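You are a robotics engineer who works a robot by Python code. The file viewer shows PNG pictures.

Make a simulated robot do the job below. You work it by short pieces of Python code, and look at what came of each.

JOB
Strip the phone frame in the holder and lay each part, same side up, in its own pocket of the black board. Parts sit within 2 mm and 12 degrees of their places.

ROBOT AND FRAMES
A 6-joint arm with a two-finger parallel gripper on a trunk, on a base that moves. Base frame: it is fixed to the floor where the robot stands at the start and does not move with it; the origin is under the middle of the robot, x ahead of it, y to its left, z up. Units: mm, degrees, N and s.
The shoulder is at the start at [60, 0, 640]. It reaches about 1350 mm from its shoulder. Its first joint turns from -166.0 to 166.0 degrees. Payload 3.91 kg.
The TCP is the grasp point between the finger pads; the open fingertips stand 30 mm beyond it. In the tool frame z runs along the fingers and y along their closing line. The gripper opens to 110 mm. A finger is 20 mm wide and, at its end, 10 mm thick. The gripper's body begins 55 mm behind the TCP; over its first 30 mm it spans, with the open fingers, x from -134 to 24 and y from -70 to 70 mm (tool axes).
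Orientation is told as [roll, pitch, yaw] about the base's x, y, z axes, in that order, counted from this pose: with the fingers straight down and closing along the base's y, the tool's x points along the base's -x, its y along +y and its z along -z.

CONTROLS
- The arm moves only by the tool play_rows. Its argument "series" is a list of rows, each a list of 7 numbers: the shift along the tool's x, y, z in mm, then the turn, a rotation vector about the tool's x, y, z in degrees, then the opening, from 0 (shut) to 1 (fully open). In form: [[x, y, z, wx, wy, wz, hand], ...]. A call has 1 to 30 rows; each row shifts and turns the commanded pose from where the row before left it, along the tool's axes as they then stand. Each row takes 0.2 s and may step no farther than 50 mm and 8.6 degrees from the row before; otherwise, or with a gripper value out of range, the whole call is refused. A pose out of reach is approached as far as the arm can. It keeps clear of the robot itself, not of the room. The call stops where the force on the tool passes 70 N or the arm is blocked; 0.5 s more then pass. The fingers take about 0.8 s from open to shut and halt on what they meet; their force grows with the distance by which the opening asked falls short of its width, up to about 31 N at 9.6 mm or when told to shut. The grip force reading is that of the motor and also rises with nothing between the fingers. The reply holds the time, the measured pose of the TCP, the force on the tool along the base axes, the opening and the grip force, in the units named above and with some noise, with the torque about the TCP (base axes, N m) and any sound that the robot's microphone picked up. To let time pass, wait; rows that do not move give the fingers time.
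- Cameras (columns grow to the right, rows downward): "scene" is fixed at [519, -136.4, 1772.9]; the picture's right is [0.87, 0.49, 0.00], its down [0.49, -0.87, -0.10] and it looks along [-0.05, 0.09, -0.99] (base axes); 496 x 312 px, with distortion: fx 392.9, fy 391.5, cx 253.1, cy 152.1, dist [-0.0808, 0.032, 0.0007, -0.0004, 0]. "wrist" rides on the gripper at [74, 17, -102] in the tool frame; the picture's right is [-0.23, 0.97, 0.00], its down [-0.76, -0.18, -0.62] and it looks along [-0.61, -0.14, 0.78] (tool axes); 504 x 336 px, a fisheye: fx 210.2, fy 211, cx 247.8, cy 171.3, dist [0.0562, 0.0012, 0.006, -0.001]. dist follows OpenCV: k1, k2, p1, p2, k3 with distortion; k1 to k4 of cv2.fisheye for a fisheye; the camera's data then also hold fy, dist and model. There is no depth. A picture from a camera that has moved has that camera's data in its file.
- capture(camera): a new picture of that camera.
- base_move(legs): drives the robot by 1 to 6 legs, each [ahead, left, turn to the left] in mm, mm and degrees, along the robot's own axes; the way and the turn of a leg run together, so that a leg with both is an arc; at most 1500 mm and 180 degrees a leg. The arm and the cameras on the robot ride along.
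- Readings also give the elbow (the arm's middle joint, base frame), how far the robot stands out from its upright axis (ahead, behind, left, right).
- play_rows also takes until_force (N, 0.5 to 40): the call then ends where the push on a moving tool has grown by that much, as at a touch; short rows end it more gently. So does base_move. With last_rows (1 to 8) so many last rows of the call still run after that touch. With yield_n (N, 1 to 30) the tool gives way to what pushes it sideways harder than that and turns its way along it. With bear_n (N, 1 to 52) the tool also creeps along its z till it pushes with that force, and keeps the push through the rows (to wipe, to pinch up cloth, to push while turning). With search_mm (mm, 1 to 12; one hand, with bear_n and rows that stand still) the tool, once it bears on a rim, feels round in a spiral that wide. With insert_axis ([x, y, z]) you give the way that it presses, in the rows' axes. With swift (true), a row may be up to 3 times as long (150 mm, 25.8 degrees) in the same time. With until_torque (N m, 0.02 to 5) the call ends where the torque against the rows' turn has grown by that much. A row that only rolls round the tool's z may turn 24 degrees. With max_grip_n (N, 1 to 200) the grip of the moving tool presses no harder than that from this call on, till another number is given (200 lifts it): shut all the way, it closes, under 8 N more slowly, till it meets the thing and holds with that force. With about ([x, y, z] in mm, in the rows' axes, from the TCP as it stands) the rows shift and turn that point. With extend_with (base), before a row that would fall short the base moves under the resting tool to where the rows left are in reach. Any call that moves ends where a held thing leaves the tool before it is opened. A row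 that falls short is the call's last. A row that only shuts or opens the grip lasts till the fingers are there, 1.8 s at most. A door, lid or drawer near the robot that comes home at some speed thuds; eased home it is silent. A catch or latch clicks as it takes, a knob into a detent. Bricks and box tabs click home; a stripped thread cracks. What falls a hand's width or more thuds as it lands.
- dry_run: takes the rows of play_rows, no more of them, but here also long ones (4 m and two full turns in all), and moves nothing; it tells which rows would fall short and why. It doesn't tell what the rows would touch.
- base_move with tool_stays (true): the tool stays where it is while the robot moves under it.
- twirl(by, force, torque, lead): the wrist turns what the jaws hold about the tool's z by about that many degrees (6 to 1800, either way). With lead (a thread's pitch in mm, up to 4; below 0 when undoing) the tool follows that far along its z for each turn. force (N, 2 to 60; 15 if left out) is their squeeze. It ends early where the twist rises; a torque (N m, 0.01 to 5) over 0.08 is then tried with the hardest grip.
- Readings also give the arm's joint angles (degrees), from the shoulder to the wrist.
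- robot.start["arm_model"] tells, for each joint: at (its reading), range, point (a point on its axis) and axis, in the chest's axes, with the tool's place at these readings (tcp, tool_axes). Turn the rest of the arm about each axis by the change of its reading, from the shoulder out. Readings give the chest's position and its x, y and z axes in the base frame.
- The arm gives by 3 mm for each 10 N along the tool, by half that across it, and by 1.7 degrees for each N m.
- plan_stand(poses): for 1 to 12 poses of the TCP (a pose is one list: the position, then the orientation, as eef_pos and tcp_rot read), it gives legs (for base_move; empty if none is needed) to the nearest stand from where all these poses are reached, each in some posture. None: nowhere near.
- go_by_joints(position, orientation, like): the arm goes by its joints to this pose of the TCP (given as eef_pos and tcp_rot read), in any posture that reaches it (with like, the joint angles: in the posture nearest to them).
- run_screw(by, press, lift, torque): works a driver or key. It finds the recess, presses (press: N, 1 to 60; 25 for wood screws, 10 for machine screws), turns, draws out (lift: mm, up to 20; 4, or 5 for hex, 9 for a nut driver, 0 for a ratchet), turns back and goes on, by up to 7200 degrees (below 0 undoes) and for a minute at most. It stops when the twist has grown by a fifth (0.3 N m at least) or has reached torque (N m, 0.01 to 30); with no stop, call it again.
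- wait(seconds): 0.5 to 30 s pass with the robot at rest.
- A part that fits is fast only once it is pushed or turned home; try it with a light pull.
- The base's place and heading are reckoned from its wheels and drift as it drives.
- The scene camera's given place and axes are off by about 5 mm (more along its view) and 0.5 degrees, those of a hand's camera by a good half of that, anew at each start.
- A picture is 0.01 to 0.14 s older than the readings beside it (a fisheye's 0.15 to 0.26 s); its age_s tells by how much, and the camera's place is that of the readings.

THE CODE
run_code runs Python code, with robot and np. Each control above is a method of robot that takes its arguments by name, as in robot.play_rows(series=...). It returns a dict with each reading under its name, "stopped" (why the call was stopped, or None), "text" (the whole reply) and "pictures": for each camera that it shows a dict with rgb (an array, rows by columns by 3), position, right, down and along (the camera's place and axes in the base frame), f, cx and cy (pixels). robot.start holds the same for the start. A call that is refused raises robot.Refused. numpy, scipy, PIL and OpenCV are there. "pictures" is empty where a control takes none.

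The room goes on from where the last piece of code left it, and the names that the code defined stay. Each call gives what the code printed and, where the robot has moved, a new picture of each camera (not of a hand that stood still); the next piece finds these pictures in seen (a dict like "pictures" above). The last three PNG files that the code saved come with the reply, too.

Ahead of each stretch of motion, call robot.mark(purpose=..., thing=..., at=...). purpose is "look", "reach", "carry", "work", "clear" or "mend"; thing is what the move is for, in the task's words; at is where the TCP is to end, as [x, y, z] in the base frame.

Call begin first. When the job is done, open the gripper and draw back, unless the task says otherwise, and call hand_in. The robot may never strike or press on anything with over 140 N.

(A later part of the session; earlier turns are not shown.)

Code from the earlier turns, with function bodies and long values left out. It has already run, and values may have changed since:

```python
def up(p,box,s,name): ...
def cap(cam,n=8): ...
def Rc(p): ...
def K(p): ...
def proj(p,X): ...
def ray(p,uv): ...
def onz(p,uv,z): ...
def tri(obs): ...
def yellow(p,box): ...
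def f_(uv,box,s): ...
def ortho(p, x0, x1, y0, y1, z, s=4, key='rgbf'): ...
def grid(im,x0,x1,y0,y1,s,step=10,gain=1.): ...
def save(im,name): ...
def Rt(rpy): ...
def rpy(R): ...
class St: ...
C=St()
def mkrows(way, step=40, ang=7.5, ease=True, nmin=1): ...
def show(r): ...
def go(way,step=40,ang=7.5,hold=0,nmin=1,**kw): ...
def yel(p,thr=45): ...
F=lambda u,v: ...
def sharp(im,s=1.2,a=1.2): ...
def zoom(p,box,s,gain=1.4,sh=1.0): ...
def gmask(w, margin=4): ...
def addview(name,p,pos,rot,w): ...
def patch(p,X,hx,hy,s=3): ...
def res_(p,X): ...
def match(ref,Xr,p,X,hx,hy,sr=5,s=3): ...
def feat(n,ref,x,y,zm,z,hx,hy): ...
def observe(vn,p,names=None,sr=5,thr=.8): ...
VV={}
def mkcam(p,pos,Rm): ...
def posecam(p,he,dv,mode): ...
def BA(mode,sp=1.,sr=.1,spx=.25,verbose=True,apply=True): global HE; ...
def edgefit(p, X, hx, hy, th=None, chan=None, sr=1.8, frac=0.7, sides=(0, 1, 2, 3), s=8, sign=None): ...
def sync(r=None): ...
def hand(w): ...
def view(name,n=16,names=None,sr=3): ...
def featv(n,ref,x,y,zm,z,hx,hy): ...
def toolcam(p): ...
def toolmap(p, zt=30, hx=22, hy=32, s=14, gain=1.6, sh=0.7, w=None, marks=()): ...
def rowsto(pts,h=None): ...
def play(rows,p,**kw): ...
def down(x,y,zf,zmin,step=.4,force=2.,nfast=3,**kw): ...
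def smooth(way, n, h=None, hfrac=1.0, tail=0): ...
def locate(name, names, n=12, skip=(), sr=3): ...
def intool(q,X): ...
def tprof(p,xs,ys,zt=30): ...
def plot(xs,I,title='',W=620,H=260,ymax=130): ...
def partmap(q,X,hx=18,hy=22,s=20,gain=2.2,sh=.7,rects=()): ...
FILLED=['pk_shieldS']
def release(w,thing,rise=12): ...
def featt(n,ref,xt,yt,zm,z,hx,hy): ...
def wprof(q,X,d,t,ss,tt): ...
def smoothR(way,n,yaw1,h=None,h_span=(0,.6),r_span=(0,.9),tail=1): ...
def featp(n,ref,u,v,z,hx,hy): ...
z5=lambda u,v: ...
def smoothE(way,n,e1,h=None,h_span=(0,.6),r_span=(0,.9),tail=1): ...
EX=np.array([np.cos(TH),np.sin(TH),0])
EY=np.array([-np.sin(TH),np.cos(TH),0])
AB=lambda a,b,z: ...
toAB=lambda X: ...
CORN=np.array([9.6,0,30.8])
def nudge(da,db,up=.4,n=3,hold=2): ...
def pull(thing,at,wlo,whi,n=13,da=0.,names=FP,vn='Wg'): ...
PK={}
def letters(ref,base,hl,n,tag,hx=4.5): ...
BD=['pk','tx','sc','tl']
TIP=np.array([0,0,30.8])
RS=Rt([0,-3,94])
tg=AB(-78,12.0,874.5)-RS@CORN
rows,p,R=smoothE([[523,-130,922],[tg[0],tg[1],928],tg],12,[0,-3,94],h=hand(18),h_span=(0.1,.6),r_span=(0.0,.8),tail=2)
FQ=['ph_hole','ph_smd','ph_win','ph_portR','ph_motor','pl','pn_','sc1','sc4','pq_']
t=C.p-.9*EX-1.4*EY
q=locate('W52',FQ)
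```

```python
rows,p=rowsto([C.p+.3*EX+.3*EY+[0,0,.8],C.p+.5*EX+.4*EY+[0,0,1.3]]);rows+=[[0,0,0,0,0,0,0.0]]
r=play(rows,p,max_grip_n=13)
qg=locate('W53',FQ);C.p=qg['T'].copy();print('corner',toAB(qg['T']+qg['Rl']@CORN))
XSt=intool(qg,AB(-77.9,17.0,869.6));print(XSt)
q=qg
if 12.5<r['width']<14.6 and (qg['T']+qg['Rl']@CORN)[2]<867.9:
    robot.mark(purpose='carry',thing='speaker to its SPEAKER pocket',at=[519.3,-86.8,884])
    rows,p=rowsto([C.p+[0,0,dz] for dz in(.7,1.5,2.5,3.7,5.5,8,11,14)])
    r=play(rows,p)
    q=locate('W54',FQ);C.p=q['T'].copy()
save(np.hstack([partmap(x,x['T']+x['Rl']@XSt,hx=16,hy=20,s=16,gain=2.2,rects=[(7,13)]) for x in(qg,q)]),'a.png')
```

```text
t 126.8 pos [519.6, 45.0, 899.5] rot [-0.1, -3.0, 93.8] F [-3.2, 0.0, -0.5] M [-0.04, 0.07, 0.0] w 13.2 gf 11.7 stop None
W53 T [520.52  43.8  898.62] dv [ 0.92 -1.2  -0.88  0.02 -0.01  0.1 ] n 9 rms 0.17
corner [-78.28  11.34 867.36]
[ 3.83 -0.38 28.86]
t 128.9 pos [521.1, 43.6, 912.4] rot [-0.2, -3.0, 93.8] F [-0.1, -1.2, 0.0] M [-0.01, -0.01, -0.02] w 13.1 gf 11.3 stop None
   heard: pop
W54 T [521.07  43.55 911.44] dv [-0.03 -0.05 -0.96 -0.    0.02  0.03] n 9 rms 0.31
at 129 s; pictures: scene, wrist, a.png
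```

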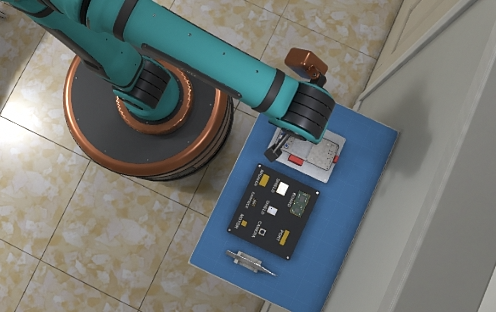

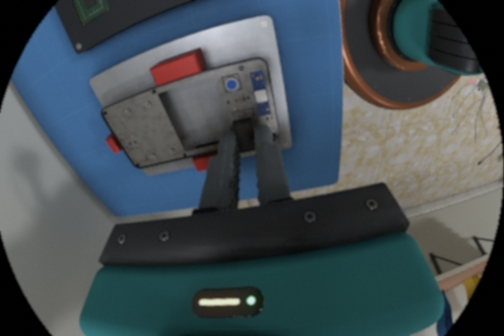

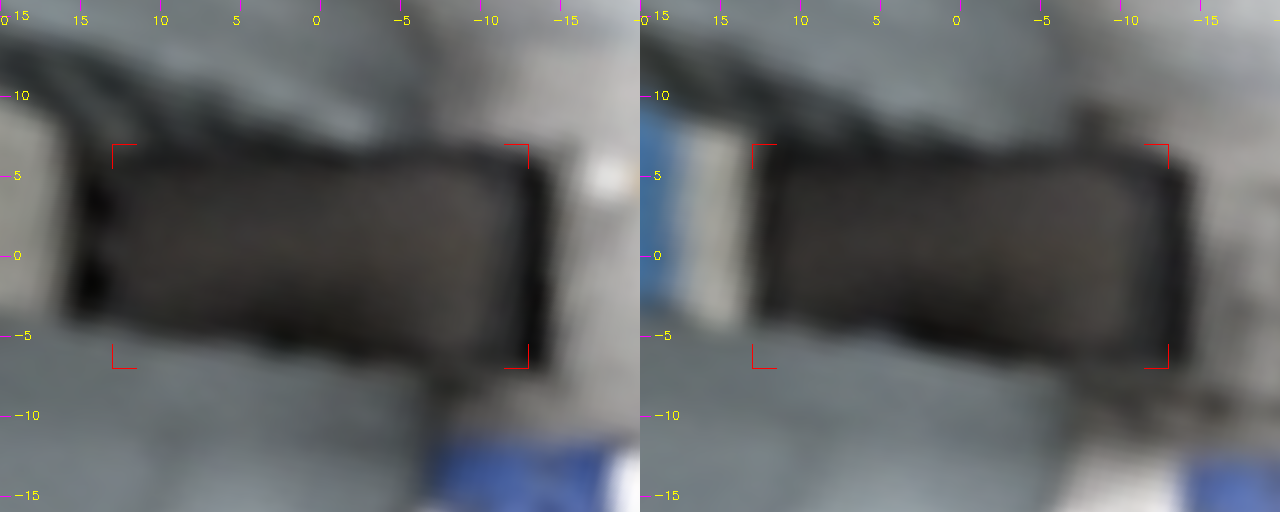

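```python
XSt[1]=-.15
tg=PK['speaker']+[0,.2,0]-C.R@XSt;tg[2]=888.8
rows,p=smooth([[520.5,-20,921],[tg[0],tg[1],918],tg],11,tail=2)
r=play(rows,p)
q=locate('W55',BD,skip=FILLED+['pk_speaker']);C.p=q['T'].copy()
PK['speaker']=PK['speaker']+[0,.2,0]
d=toAB(q['T']+q['Rl']@XSt)-toAB(PK['speaker']);print('part - pocket',d,rpy(q['Rl']))
save(partmap(q,PK['speaker'],hx=18,hy=24,s=18,gain=2.5,rects=[(7.5,13.4)]),'a.png')
```

```text
t 131.5 pos [519.5, -87.1, 889.8] rot [-0.1, -3.1, 93.8] F [-0.6, 0.5, 0.5] M [0.03, 0.0, -0.03] w 13.1 gf 11.5 stop None
W55 T [518.76 -87.43 889.44] dv [-0.74 -0.33 -0.36 -0.03  0.01 -0.04] n 17 rms 0.14
part - pocket [-0.56 -0.37 10.02] [-0.09 -3.07 93.76]
at 132 s; pictures: scene, wrist, a.png
```

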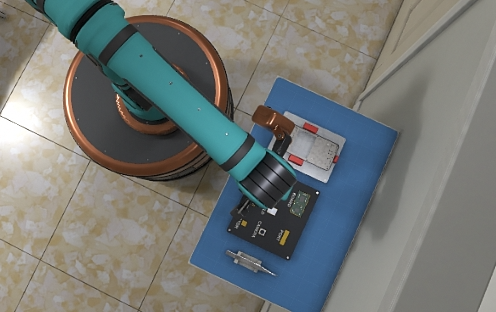

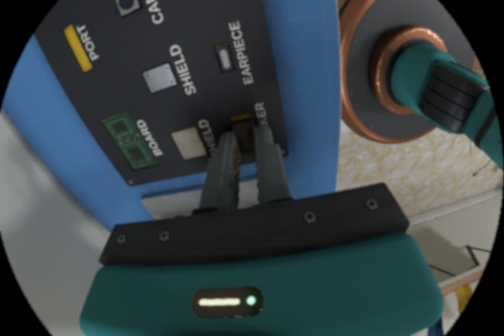

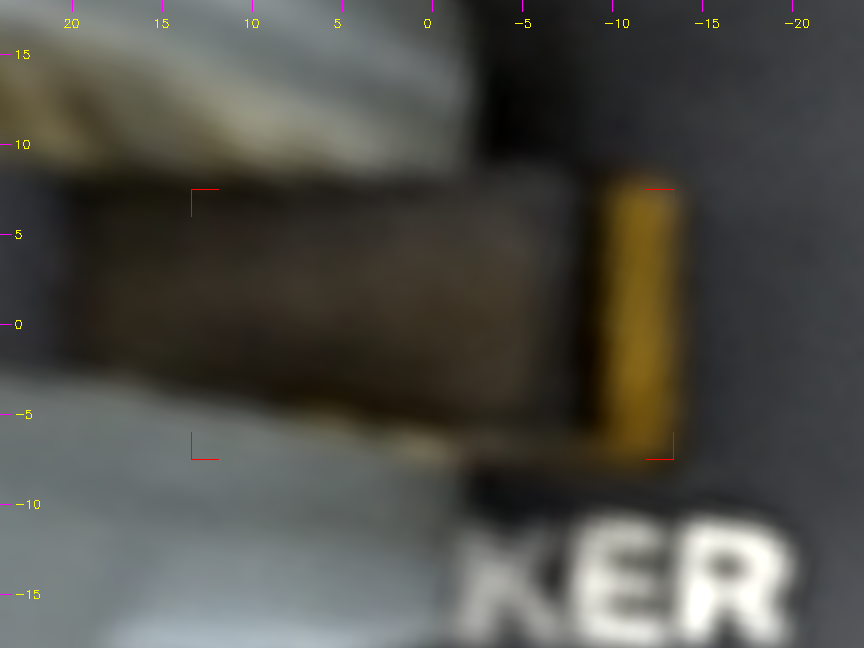

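```python
t=C.p+.5*EX+.1*EY
r=down(t[0],t[1],886,880,step=.4,nfast=2,force=2.2)
q=locate('W56',BD,skip=FILLED+['pk_speaker']);C.p=q['T'].copy()
d=toAB(q['T']+q['Rl']@XSt)-toAB(PK['speaker']);cz=(q['T']+q['Rl']@CORN)[2];print('part - pocket',d,'corner z',cz)
if np.abs(d[:2]).max()<.9 and cz<853:
    r=release(18,'speaker');FILLED.append('pk_speaker')
    q=locate('W57',BD,skip=FILLED);C.p=q['T'].copy()
save(partmap(q,PK['speaker']+[0,0,3.5],hx=18,hy=24,s=18,gain=2.8,rects=[(7,13)]),'a.png')
```

```text
t 134.1 pos [519.3, -85.8, 884.0] rot [-0.1, -3.1, 93.8] F [0.6, -0.1, -0.1] M [0.01, -0.01, 0.02] w 13.1 gf 11.1 stop stopped in row 11: the force on the tool changed by as much as was asked; the commanded pose now lies on the row's line, as far along as the tool got
W56 T [519.52 -86.58 883.73] dv [ 0.22 -0.78 -0.27 -0.03  0.01 -0.05] n 17 rms 0.15
part - pocket [0.25 0.43 4.31] corner z 852.4650882097903
t 136.4 pos [520.0, -85.6, 896.9] rot [-0.1, -3.1, 93.8] F [-0.7, -0.4, -0.8] M [0.01, 0.04, 0.0] w 17.3 gf 0.1 stop None
W57 T [520.06 -85.81 895.45] dv [ 0.06 -0.21 -1.45 -0.01  0.02 -0.04] n 17 rms 0.13
at 136 s; pictures: scene, wrist, a.png
```

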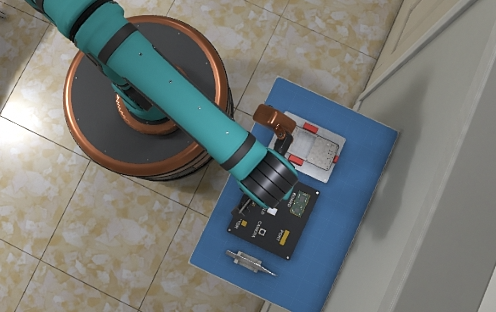

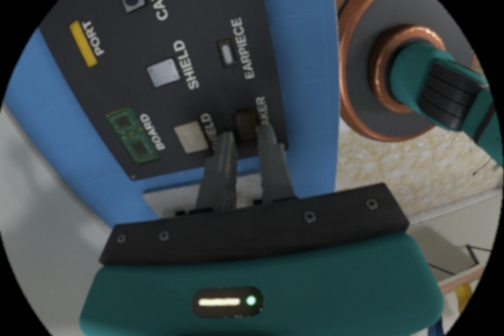

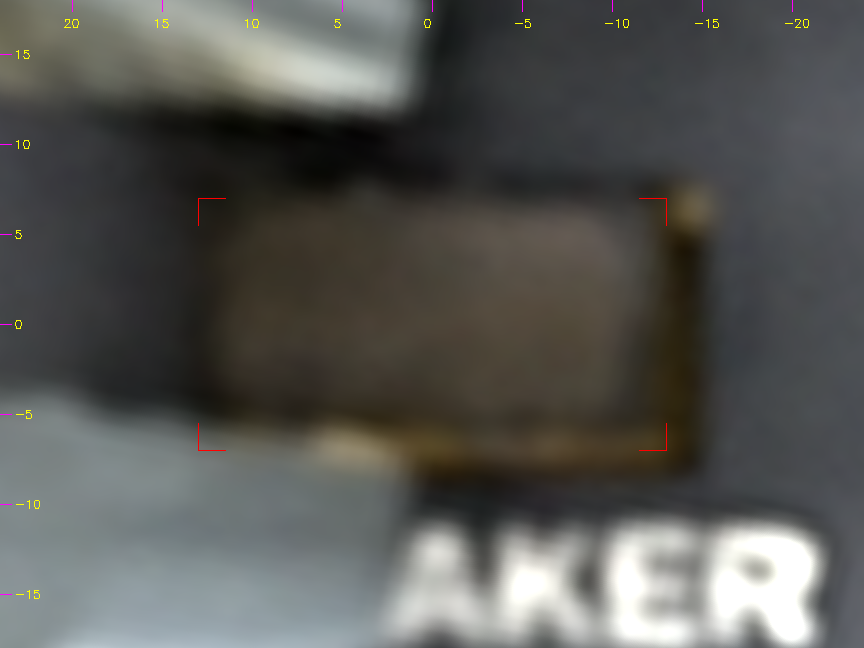

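```python
tg=AB(-94.0,-3.2,907.5)
robot.mark(purpose='reach',thing='port in the phone frame',at=[float(tg[0]),float(tg[1]),899])
C.R=Rt([-.1,-3.05,93.8])
rows,p,R=smoothE([[519,-75,922],[tg[0],tg[1],926],tg],10,[0,0,94],h=hand(12.6),h_span=(0.1,.6),r_span=(0.0,.8),tail=2)
r=play(rows,p);C.R=R
FQ2=['ph_hole','ph_smd','ph_win','ph_motor','pl','pn_','sc1','sc4','pq_']
q=locate('W58',FQ2);C.p=q['T'].copy()
print('tip',toAB(q['T']+q['Rl']@TIP),rpy(q['Rl']))
save(partmap(q,AB(-90,-7,869.4),hx=22,hy=34,s=16,gain=1.6),'a.png');save(zoom(q,(130,20,380,200),5,1.3,.7),'b.png')
```

```text
t 138.8 pos [505.8, 20.5, 908.7] rot [-0.1, -0.3, 94.1] F [0.4, -0.4, -0.3] M [-0.06, -0.01, 0.0] w 12.7 gf 0.1 stop None
W58 T [506.55  20.55 909.14] dv [ 0.75  0.05  0.44 -0.03  0.   -0.1 ] n 9 rms 0.3
tip [-93.83  -2.77 878.34] [-0.1  -0.27 94.  ]
at 139 s; pictures: scene, wrist, a.png, b.png
```

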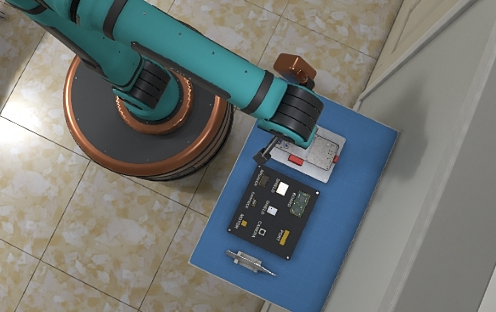

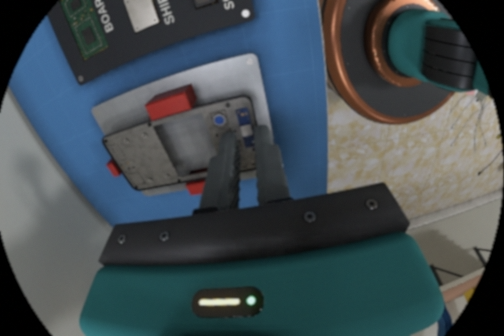

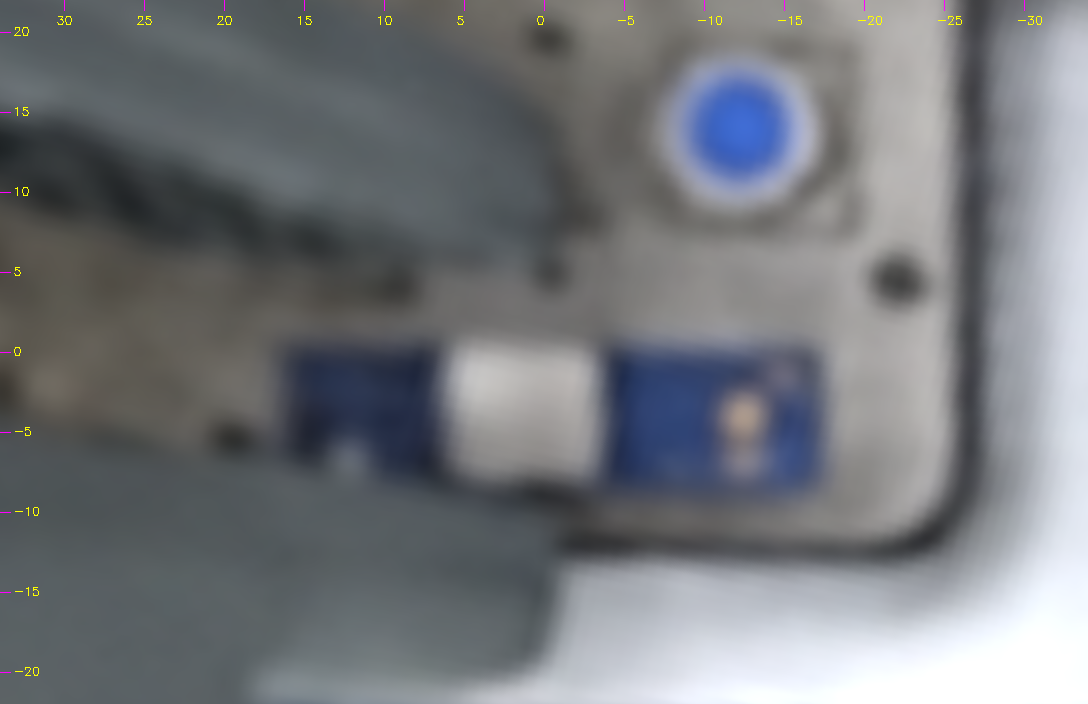

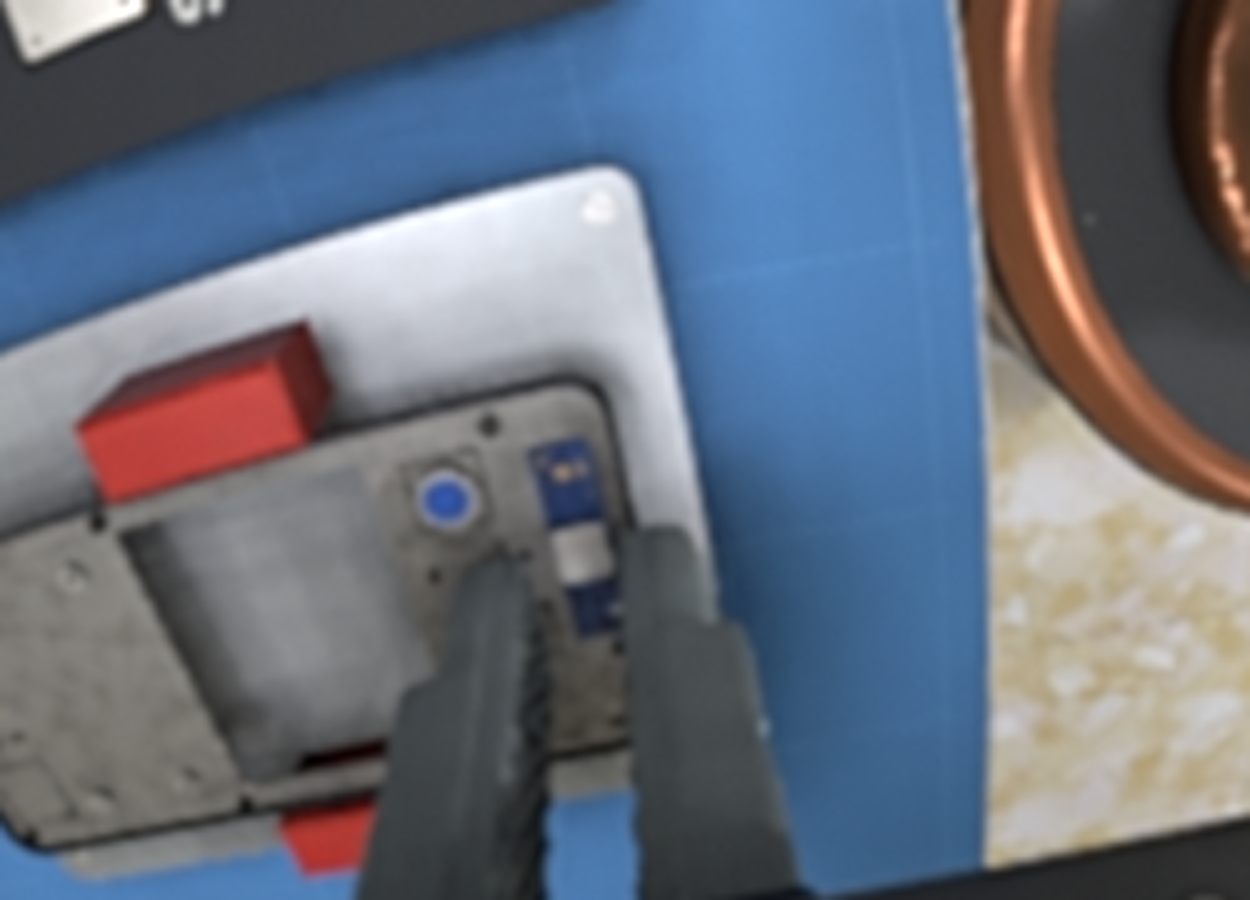

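```python
t=C.p-.15*EX
r=down(t[0],t[1],901.3,895.5,step=.4,nfast=3,force=2.8)
q=locate('W59',FQ2);C.p=q['T'].copy()
print('tip',toAB(q['T']+q['Rl']@TIP),rpy(q['Rl']))
save(partmap(q,AB(-90,-7,869.4),hx=22,hy=34,s=16,gain=1.6),'a.png')
```

```text
t 141.7 pos [506.0, 20.7, 898.7] rot [-0.1, -0.3, 94.1] F [1.2, -1.0, 0.0] M [0.02, 0.0, -0.02] w 12.7 gf 0.2 stop stopped in row 12: the force on the tool changed by as much as was asked; the commanded pose now lies on the row's line, as far along as the tool got
W59 T [505.56  20.72 898.79] dv [-0.44  0.02  0.09 -0.03  0.02 -0.03] n 8 rms 0.27
tip [-94.82  -2.52 867.99] [-0.08 -0.27 94.07]
at 142 s; pictures: scene, wrist, a.png
```

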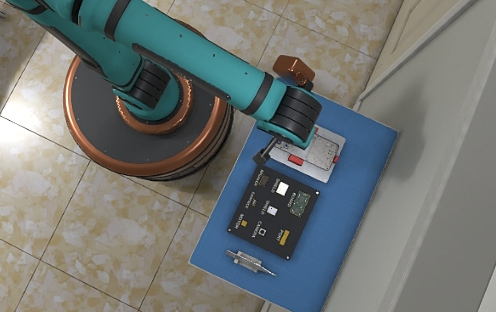

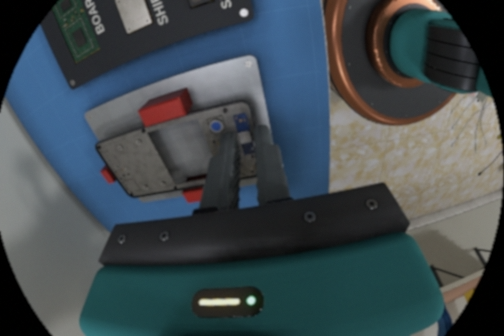

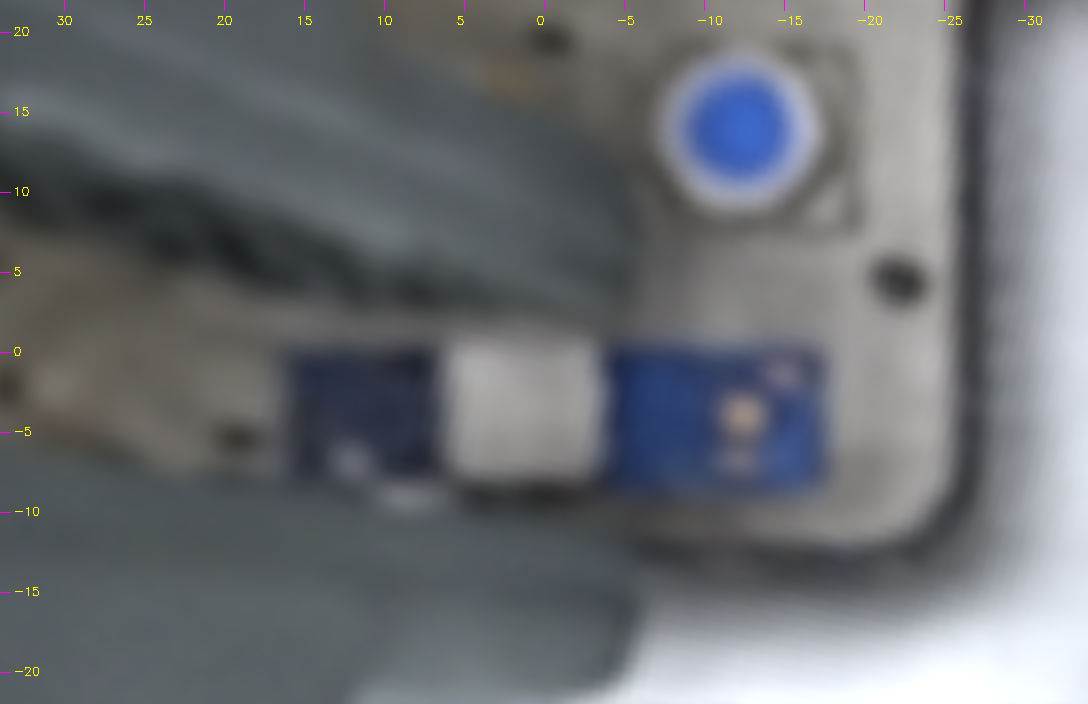

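```python
qg,q=pull('port to its PORT pocket',[623.9,-178,884],7.0,9.6,n=12,da=.7,names=FQ2,vn='W60')
XPt=intool(qg,AB(-94.05,-7.2,869.3));print(XPt,toAB(qg['T']+qg['Rl']@TIP))
save(np.vstack([partmap(x,x['T']+x['Rl']@XPt,hx=12,hy=26,s=20,gain=2.0,rects=[(4.4,17)]) for x in(qg,q)]),'a.png')
```

```text
t 142.5 pos [505.3, 20.6, 899.4] rot [0.0, -0.3, 94.1] F [-1.3, -0.3, 0.8] M [-0.01, 0.06, 0.0] w 8.1 gf 15.3 stop None
W60 T [506.14  20.25 899.09] dv [ 0.84 -0.35 -0.31 -0.02  0.02 -0.02] n 8 rms 0.26
t 144.6 pos [505.7, 20.7, 911.8] rot [-0.1, -0.3, 94.1] F [-0.8, 0.0, 1.0] M [-0.01, 0.0, 0.01] w 7.3 gf 12.1 stop None
   heard: pop
W60u T [506.03  20.66 911.59] dv [ 0.33 -0.04 -0.21 -0.01 -0.   -0.07] n 7 rms 0.26
[ 4.17 -0.27 29.77] [-94.33  -3.02 868.29]
at 145 s; pictures: scene, wrist, a.png
```

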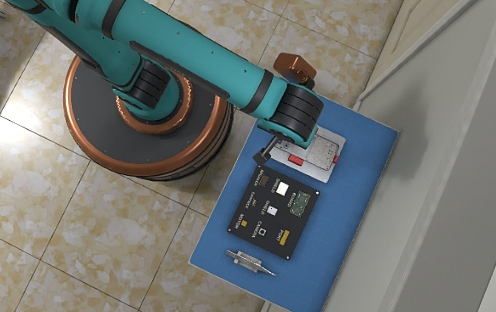

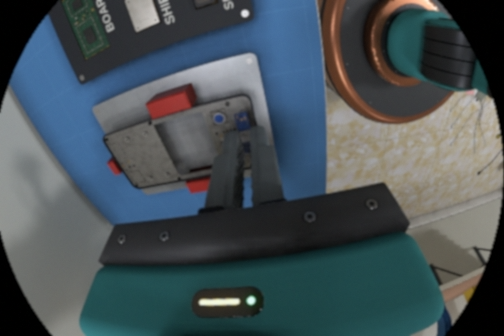

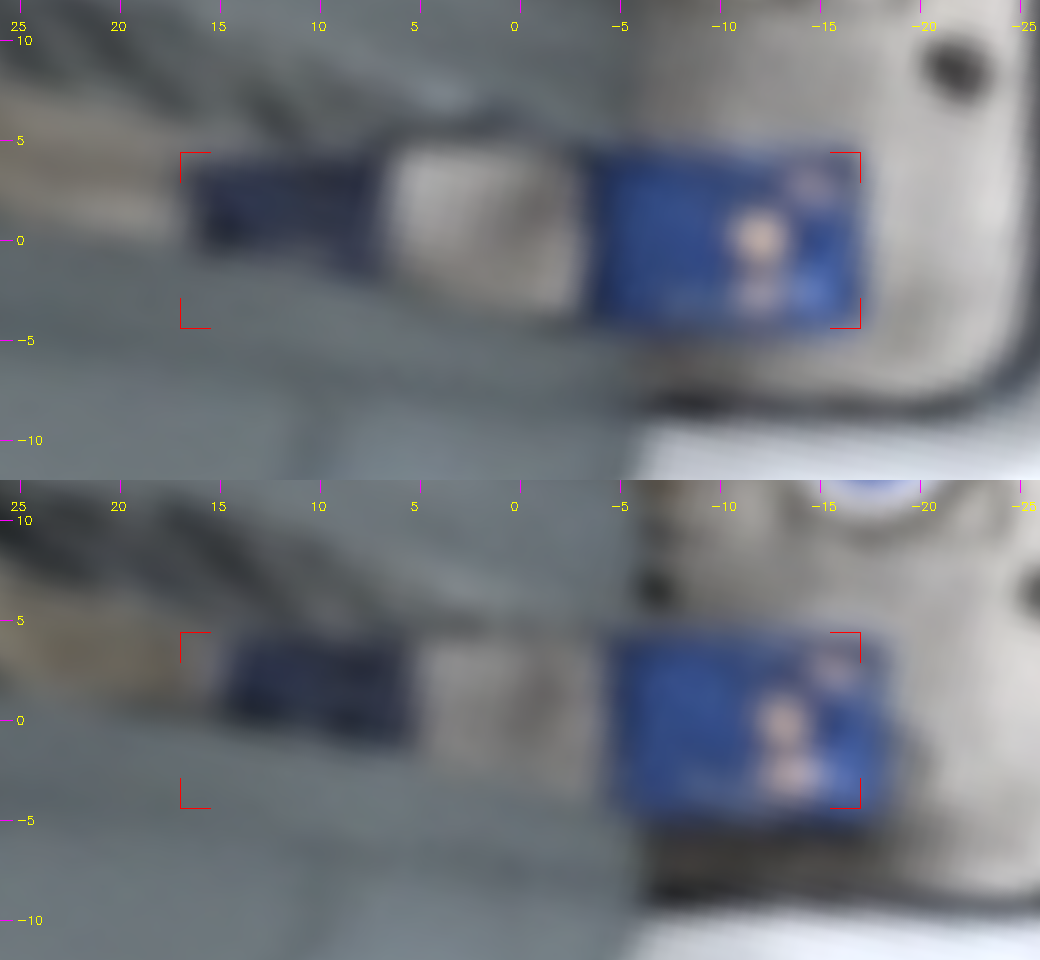

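```python
XPt=np.array([4.25,-.15,32.2]);p60=q
tg=PK['port']-C.R@XPt;tg[2]=890.3
rows,p=smooth([[520,0,926],[tg[0],tg[1],922],tg],15,tail=2)
r=play(rows,p,max_grip_n=9)
q=locate('W61',BD,skip=FILLED+['pk_port']);C.p=q['T'].copy()
d=toAB(q['T']+q['Rl']@XPt)-toAB(PK['port']);print('part - pocket',d,rpy(q['Rl']))
save(np.vstack([partmap(x,x['T']+x['Rl']@XPt,hx=12,hy=28,s=20,gain=2.4,rects=[(4.4,17)]) for x in(p60,q)]),'a.png')
```

```text
t 148.5 pos [624.3, -178.7, 891.2] rot [-0.1, -0.4, 94.1] F [-0.2, -0.9, -0.4] M [0.01, 0.0, 0.02] w 7.2 gf 12.2 stop None
W61 T [ 624.12 -179.34  890.39] dv [-0.18 -0.64 -0.81 -0.03  0.03 -0.15] n 21 rms 0.09
part - pocket [ 0.33 -0.67  7.72] [-0.06 -0.37 93.95]
at 149 s; pictures: scene, wrist, a.png
```

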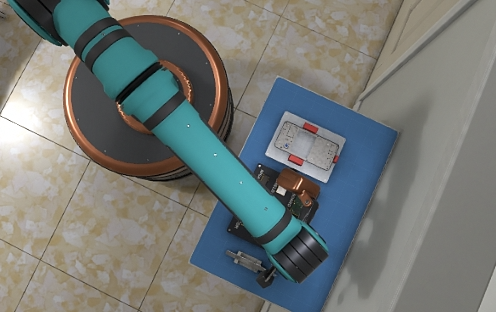

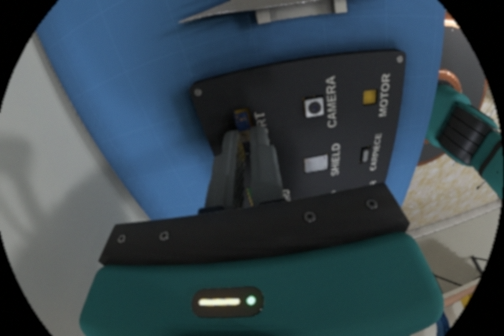

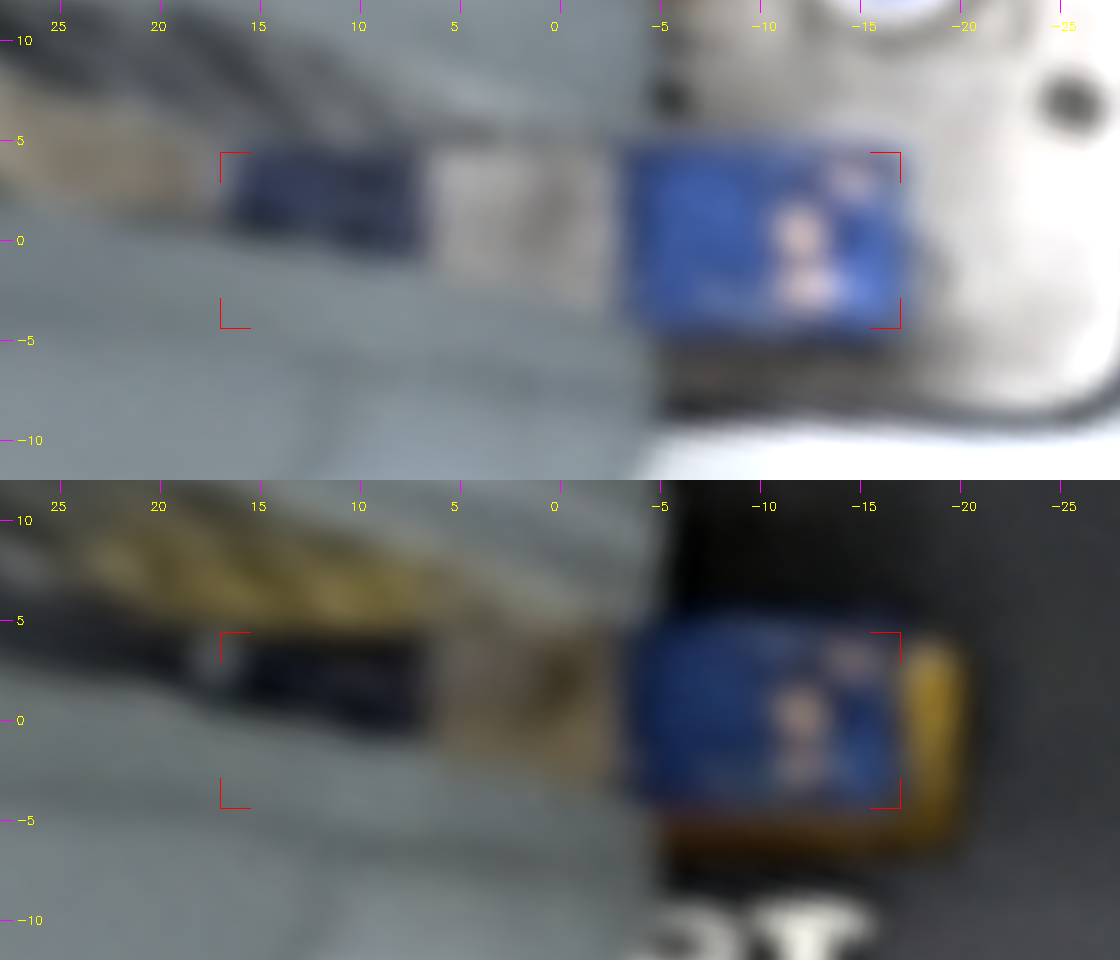

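```python
XPt[1]=-.35
t=C.p-.5*EX+.35*EY
r=down(t[0],t[1],887,880,step=.4,nfast=2,force=2.2)
q=locate('W62',BD,skip=FILLED+['pk_port']);C.p=q['T'].copy()
d=toAB(q['T']+q['Rl']@XPt)-toAB(PK['port']);print('part - pocket',d,rpy(q['Rl']))
save(partmap(q,PK['port']+[0,0,1.2],hx=12,hy=28,s=20,gain=2.8,rects=[(4.4,17)]),'a.png')
```

```text
t 152.4 pos [623.9, -178.3, 884.3] rot [0.0, -0.3, 94.1] F [-0.1, -0.9, 1.5] M [-0.03, 0.04, 0.0] w 7.2 gf 12.1 stop stopped in row 17: the force on the tool changed by as much as was asked; the commanded pose now lies on the row's line, as far along as the tool got
W62 T [ 623.82 -177.65  882.99] dv [-0.08  0.65 -1.31  0.    0.03 -0.18] n 21 rms 0.09
part - pocket [0.29 1.   0.32] [ 0.03 -0.31 93.92]
at 152 s; pictures: scene, wrist, a.png
```

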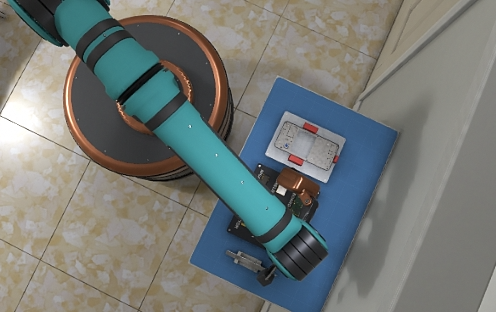

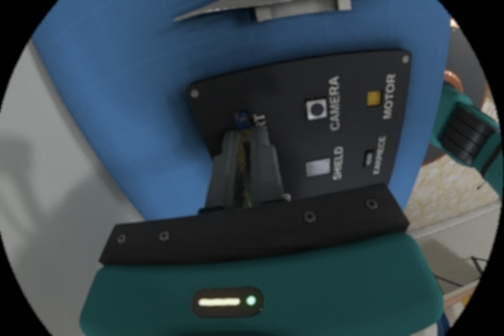

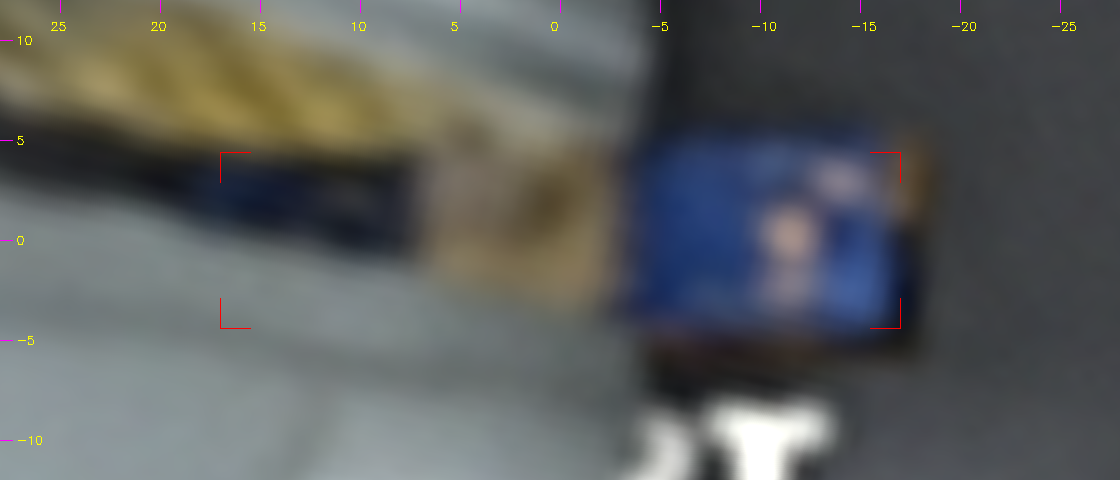

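```python
r=release(13.8,'port');FILLED.append('pk_port')
q=locate('W63',BD,skip=FILLED);C.p=q['T'].copy()
save(partmap(q,PK['port']+[0,0,1.2],hx=12,hy=28,s=20,gain=2.8,rects=[(4.4,17)]),'a.png')
save(partmap(VV['W60u'],AB(-84,-15,868),hx=22,hy=24,s=18,gain=1.6),'b.png')
S1=cap('scene',16);up(S1,(265,105,325,165),14,'c.png')
```

```text
t 154.2 pos [623.8, -177.2, 894.7] rot [0.0, -0.3, 94.1] F [0.9, -0.4, 0.2] M [-0.01, -0.01, 0.03] w 13.2 gf 0.1 stop None
W63 T [ 624.  -176.7  893.6] dv [ 0.2   0.5  -1.1   0.02  0.03 -0.15] n 22 rms 0.09
at 154 s; pictures: scene, wrist, a.png, b.png, c.png
```

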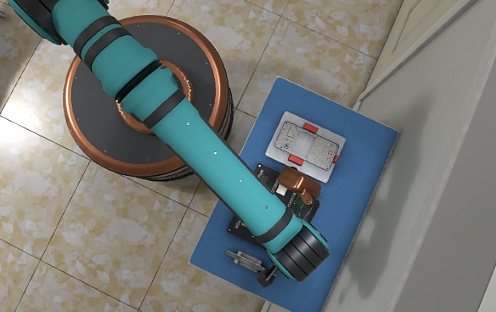

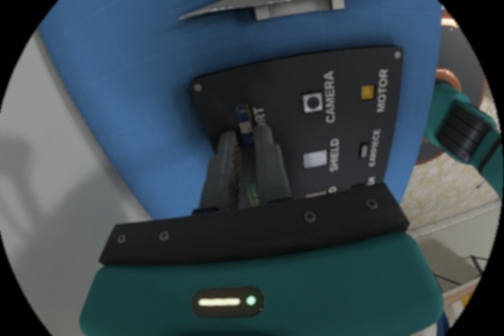

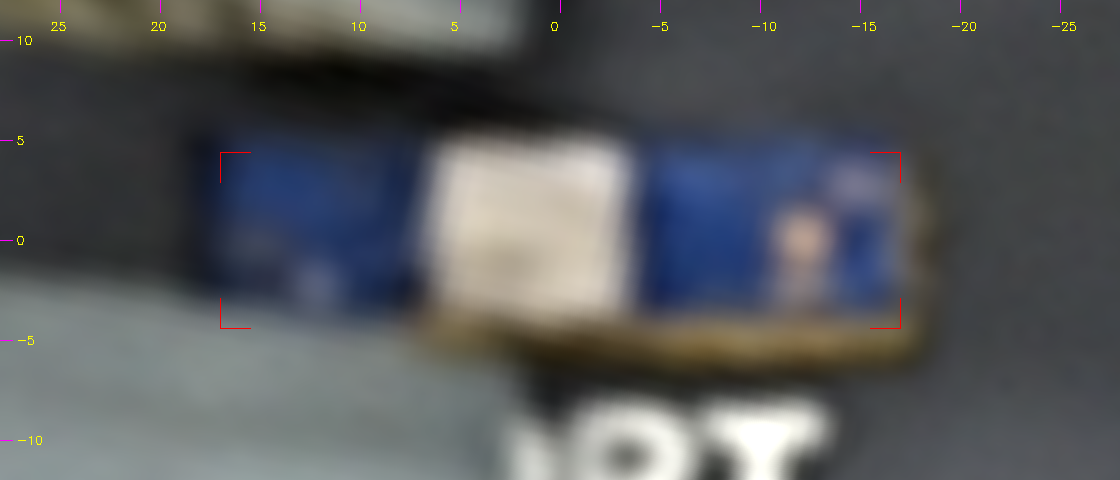

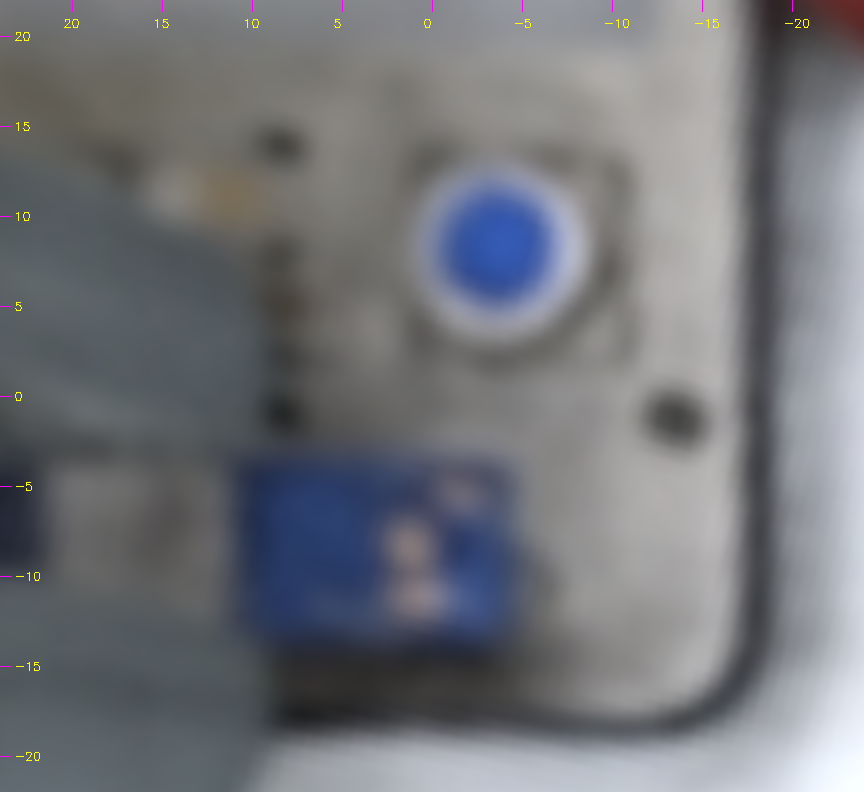

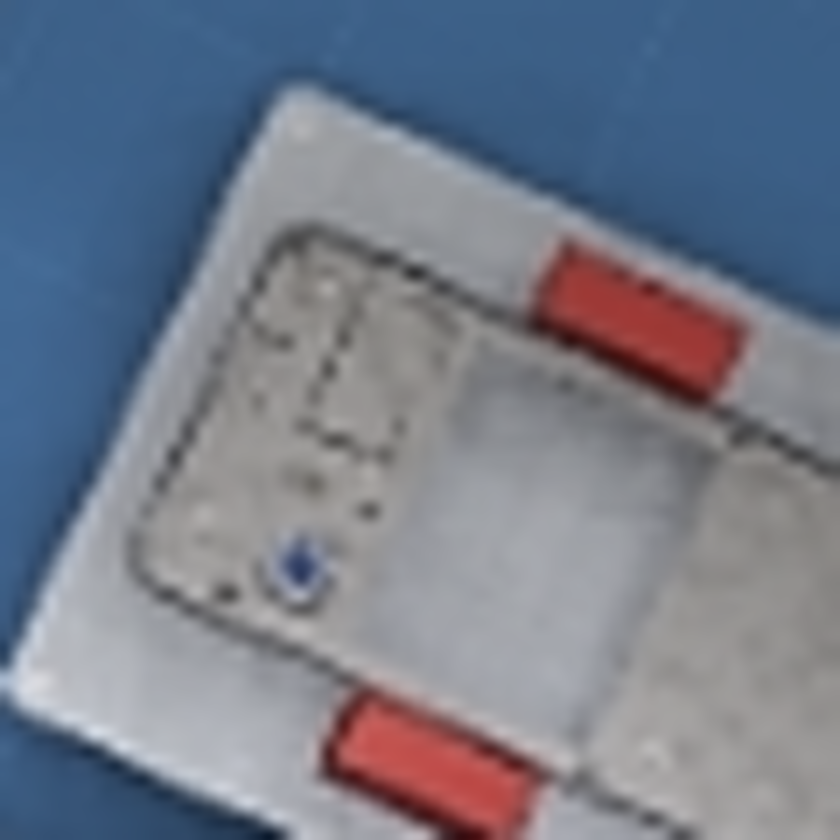

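```python
RM=Rt([0,0,69]);XM=AB(-76.1,-19.2,869.5)
tg=XM-RM@np.array([5.6,0,0]);tg[2]=906
robot.mark(purpose='reach',thing='motor in the phone frame',at=[float(tg[0]),float(tg[1]),898])
C.R=Rt([0,-.3,94.0])
rows,p,R=smoothE([[615,-160,925],[tg[0],tg[1],930],tg],13,[0,0,69],r_span=(0.0,.85),tail=2)
r=play(rows,p);C.R=R
FQ3=['ph_hole','ph_smd','ph_win','pl','pn_','sc1','sc4','pq_','tl_k','tx_speaker','tx_shieldL']
q=locate('W64',FQ3);C.p=q['T'].copy()
print('motor in tool',intool(q,XM),rpy(q['Rl']))
save(partmap(q,AB(-84,-15,868.3),hx=22,hy=24,s=18,gain=1.6),'a.png');save(toolmap(q,intool(q,XM)[2],hx=24,hy=26,s=16,gain=1.6),'b.png')
```

```text
t 157.8 pos [527.9, 11.5, 909.3] rot [0.0, 0.2, 69.2] F [0.5, -0.5, 0.6] M [0.02, -0.01, 0.0] w 13.2 gf 0.0 stop None
W64 T [526.46  11.16 908.  ] dv [-1.44 -0.34 -1.3   0.03  0.04  0.15] n 7 rms 0.17
motor in tool [ 5.5  -1.04 38.52] [ 0.05  0.19 69.35]
at 158 s; pictures: scene, wrist, a.png, b.png
```

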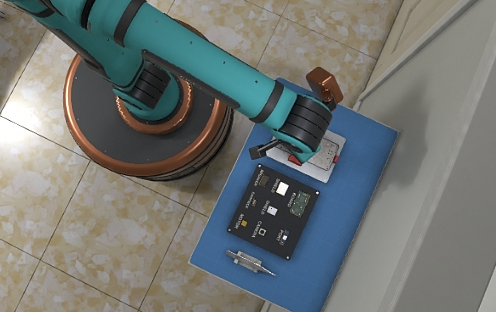

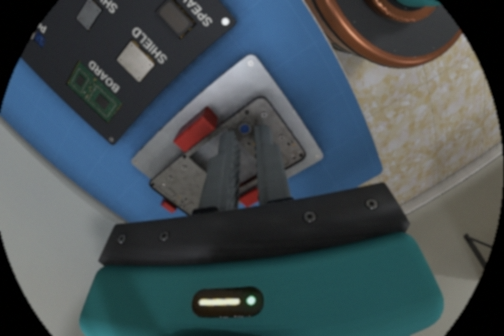

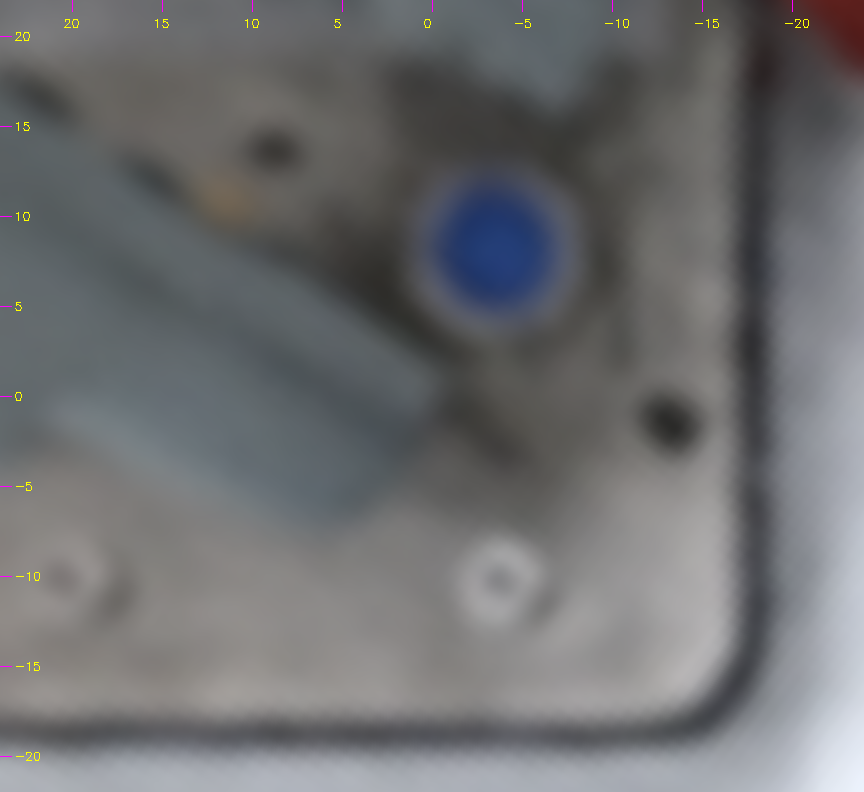

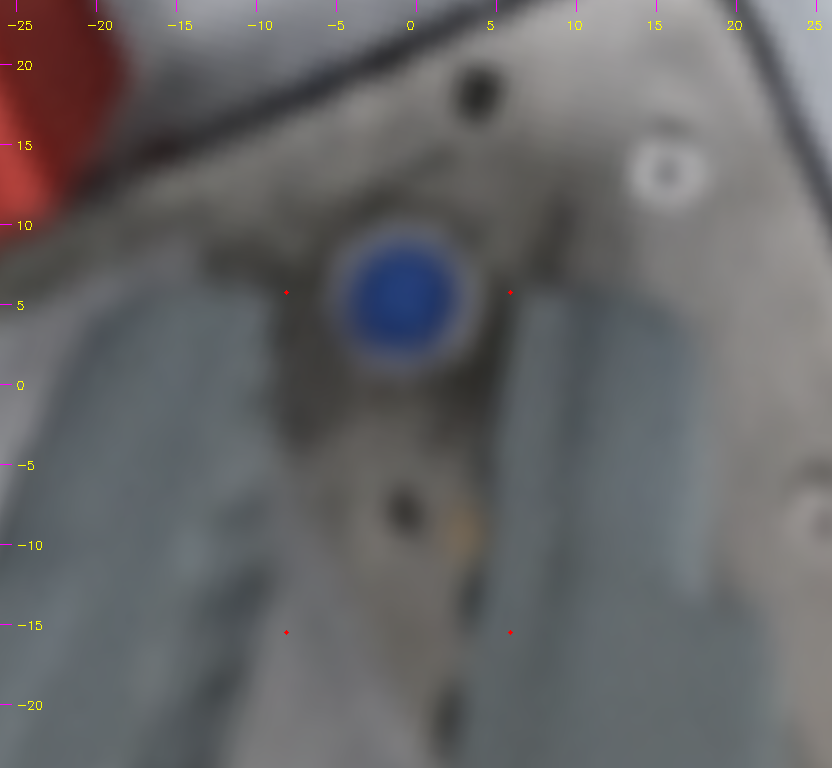

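```python
t=C.p+q['Rl']@np.array([-.7,-.8,0])
r=down(t[0],t[1],900.5,894,step=.4,nfast=3,force=2.8)
q=locate('W65',FQ3);C.p=q['T'].copy()
print('motor in tool',intool(q,XM),'tip z',(q['T']+q['Rl']@TIP)[2])
save(toolmap(q,intool(q,XM)[2],hx=24,hy=26,s=16,gain=1.8),'b.png')
```

```text
t 160.9 pos [529.0, 9.9, 897.4] rot [0.0, 0.2, 69.2] F [-0.8, 1.1, 1.3] M [0.01, 0.0, -0.01] w 13.2 gf 0.0 stop stopped in row 13: the force on the tool changed by as much as was asked; the commanded pose now lies on the row's line, as far along as the tool got
W65 T [528.07  10.84 898.42] dv [-0.93  0.94  1.02  0.03  0.01  0.12] n 7 rms 0.23
motor in tool [ 5.8   0.59 28.93] tip z 867.6170527229395
at 161 s; pictures: scene, wrist, b.png
```

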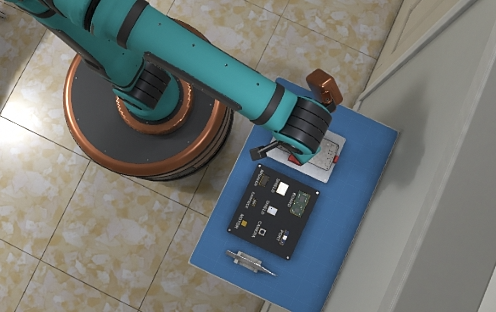

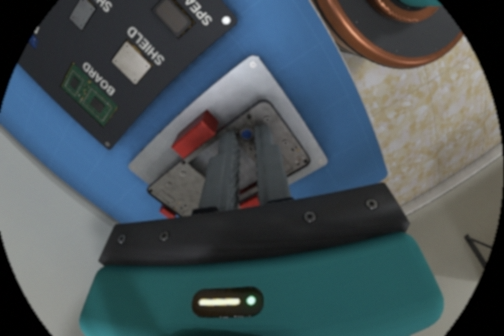

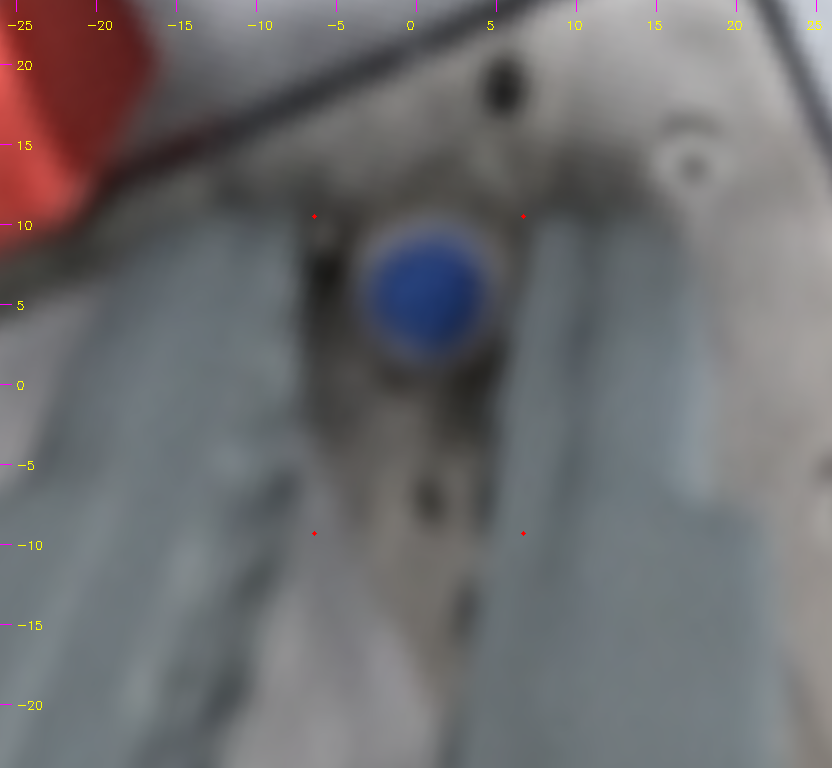

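```python
rows,p=rowsto([C.p+q['Rl']@np.array([0,.6,.4])],0.0)
r=play(rows,p,max_grip_n=11)
qg=locate('W66',FQ3);C.p=qg['T'].copy();XMt=intool(qg,XM);print(XMt,(qg['T']+qg['Rl']@TIP)[2]);q=qg
if 8.3<r['width']<10.6:
    robot.mark(purpose='carry',thing='motor to its MOTOR pocket',at=[528.8,-193.7,883.5])
    rows,p=rowsto([C.p+[0,0,dz] for dz in(.9,1.8,2.8,4,5.8,8.3,11.3,14)])
    r=play(rows,p)
    q=locate('W67',FQ3);C.p=q['T'].copy()
save(np.hstack([toolmap(x,XMt[2],hx=18,hy=18,s=18,gain=2) for x in(qg,q)]),'a.png')
```

```text
t 161.4 pos [527.8, 11.0, 898.3] rot [0.2, 0.5, 69.2] F [-0.5, -0.3, 1.4] M [-0.01, 0.03, 0.0] w 9.6 gf 10.2 stop None
W66 T [527.21  11.4  898.45] dv [-0.59  0.4   0.15  0.04 -0.02  0.09] n 7 rms 0.23
[ 5.89 -0.5  29.  ] 867.654949405167
t 163.4 pos [527.9, 11.1, 910.6] rot [0.1, 0.3, 69.2] F [-0.3, -0.1, 0.0] M [-0.03, 0.02, 0.01] w 9.2 gf 10.4 stop None
   heard: pop
W67 T [526.79  11.26 910.01] dv [-1.11  0.16 -0.59  0.   -0.03  0.21] n 7 rms 0.21
at 163 s; pictures: scene, wrist, a.png
```

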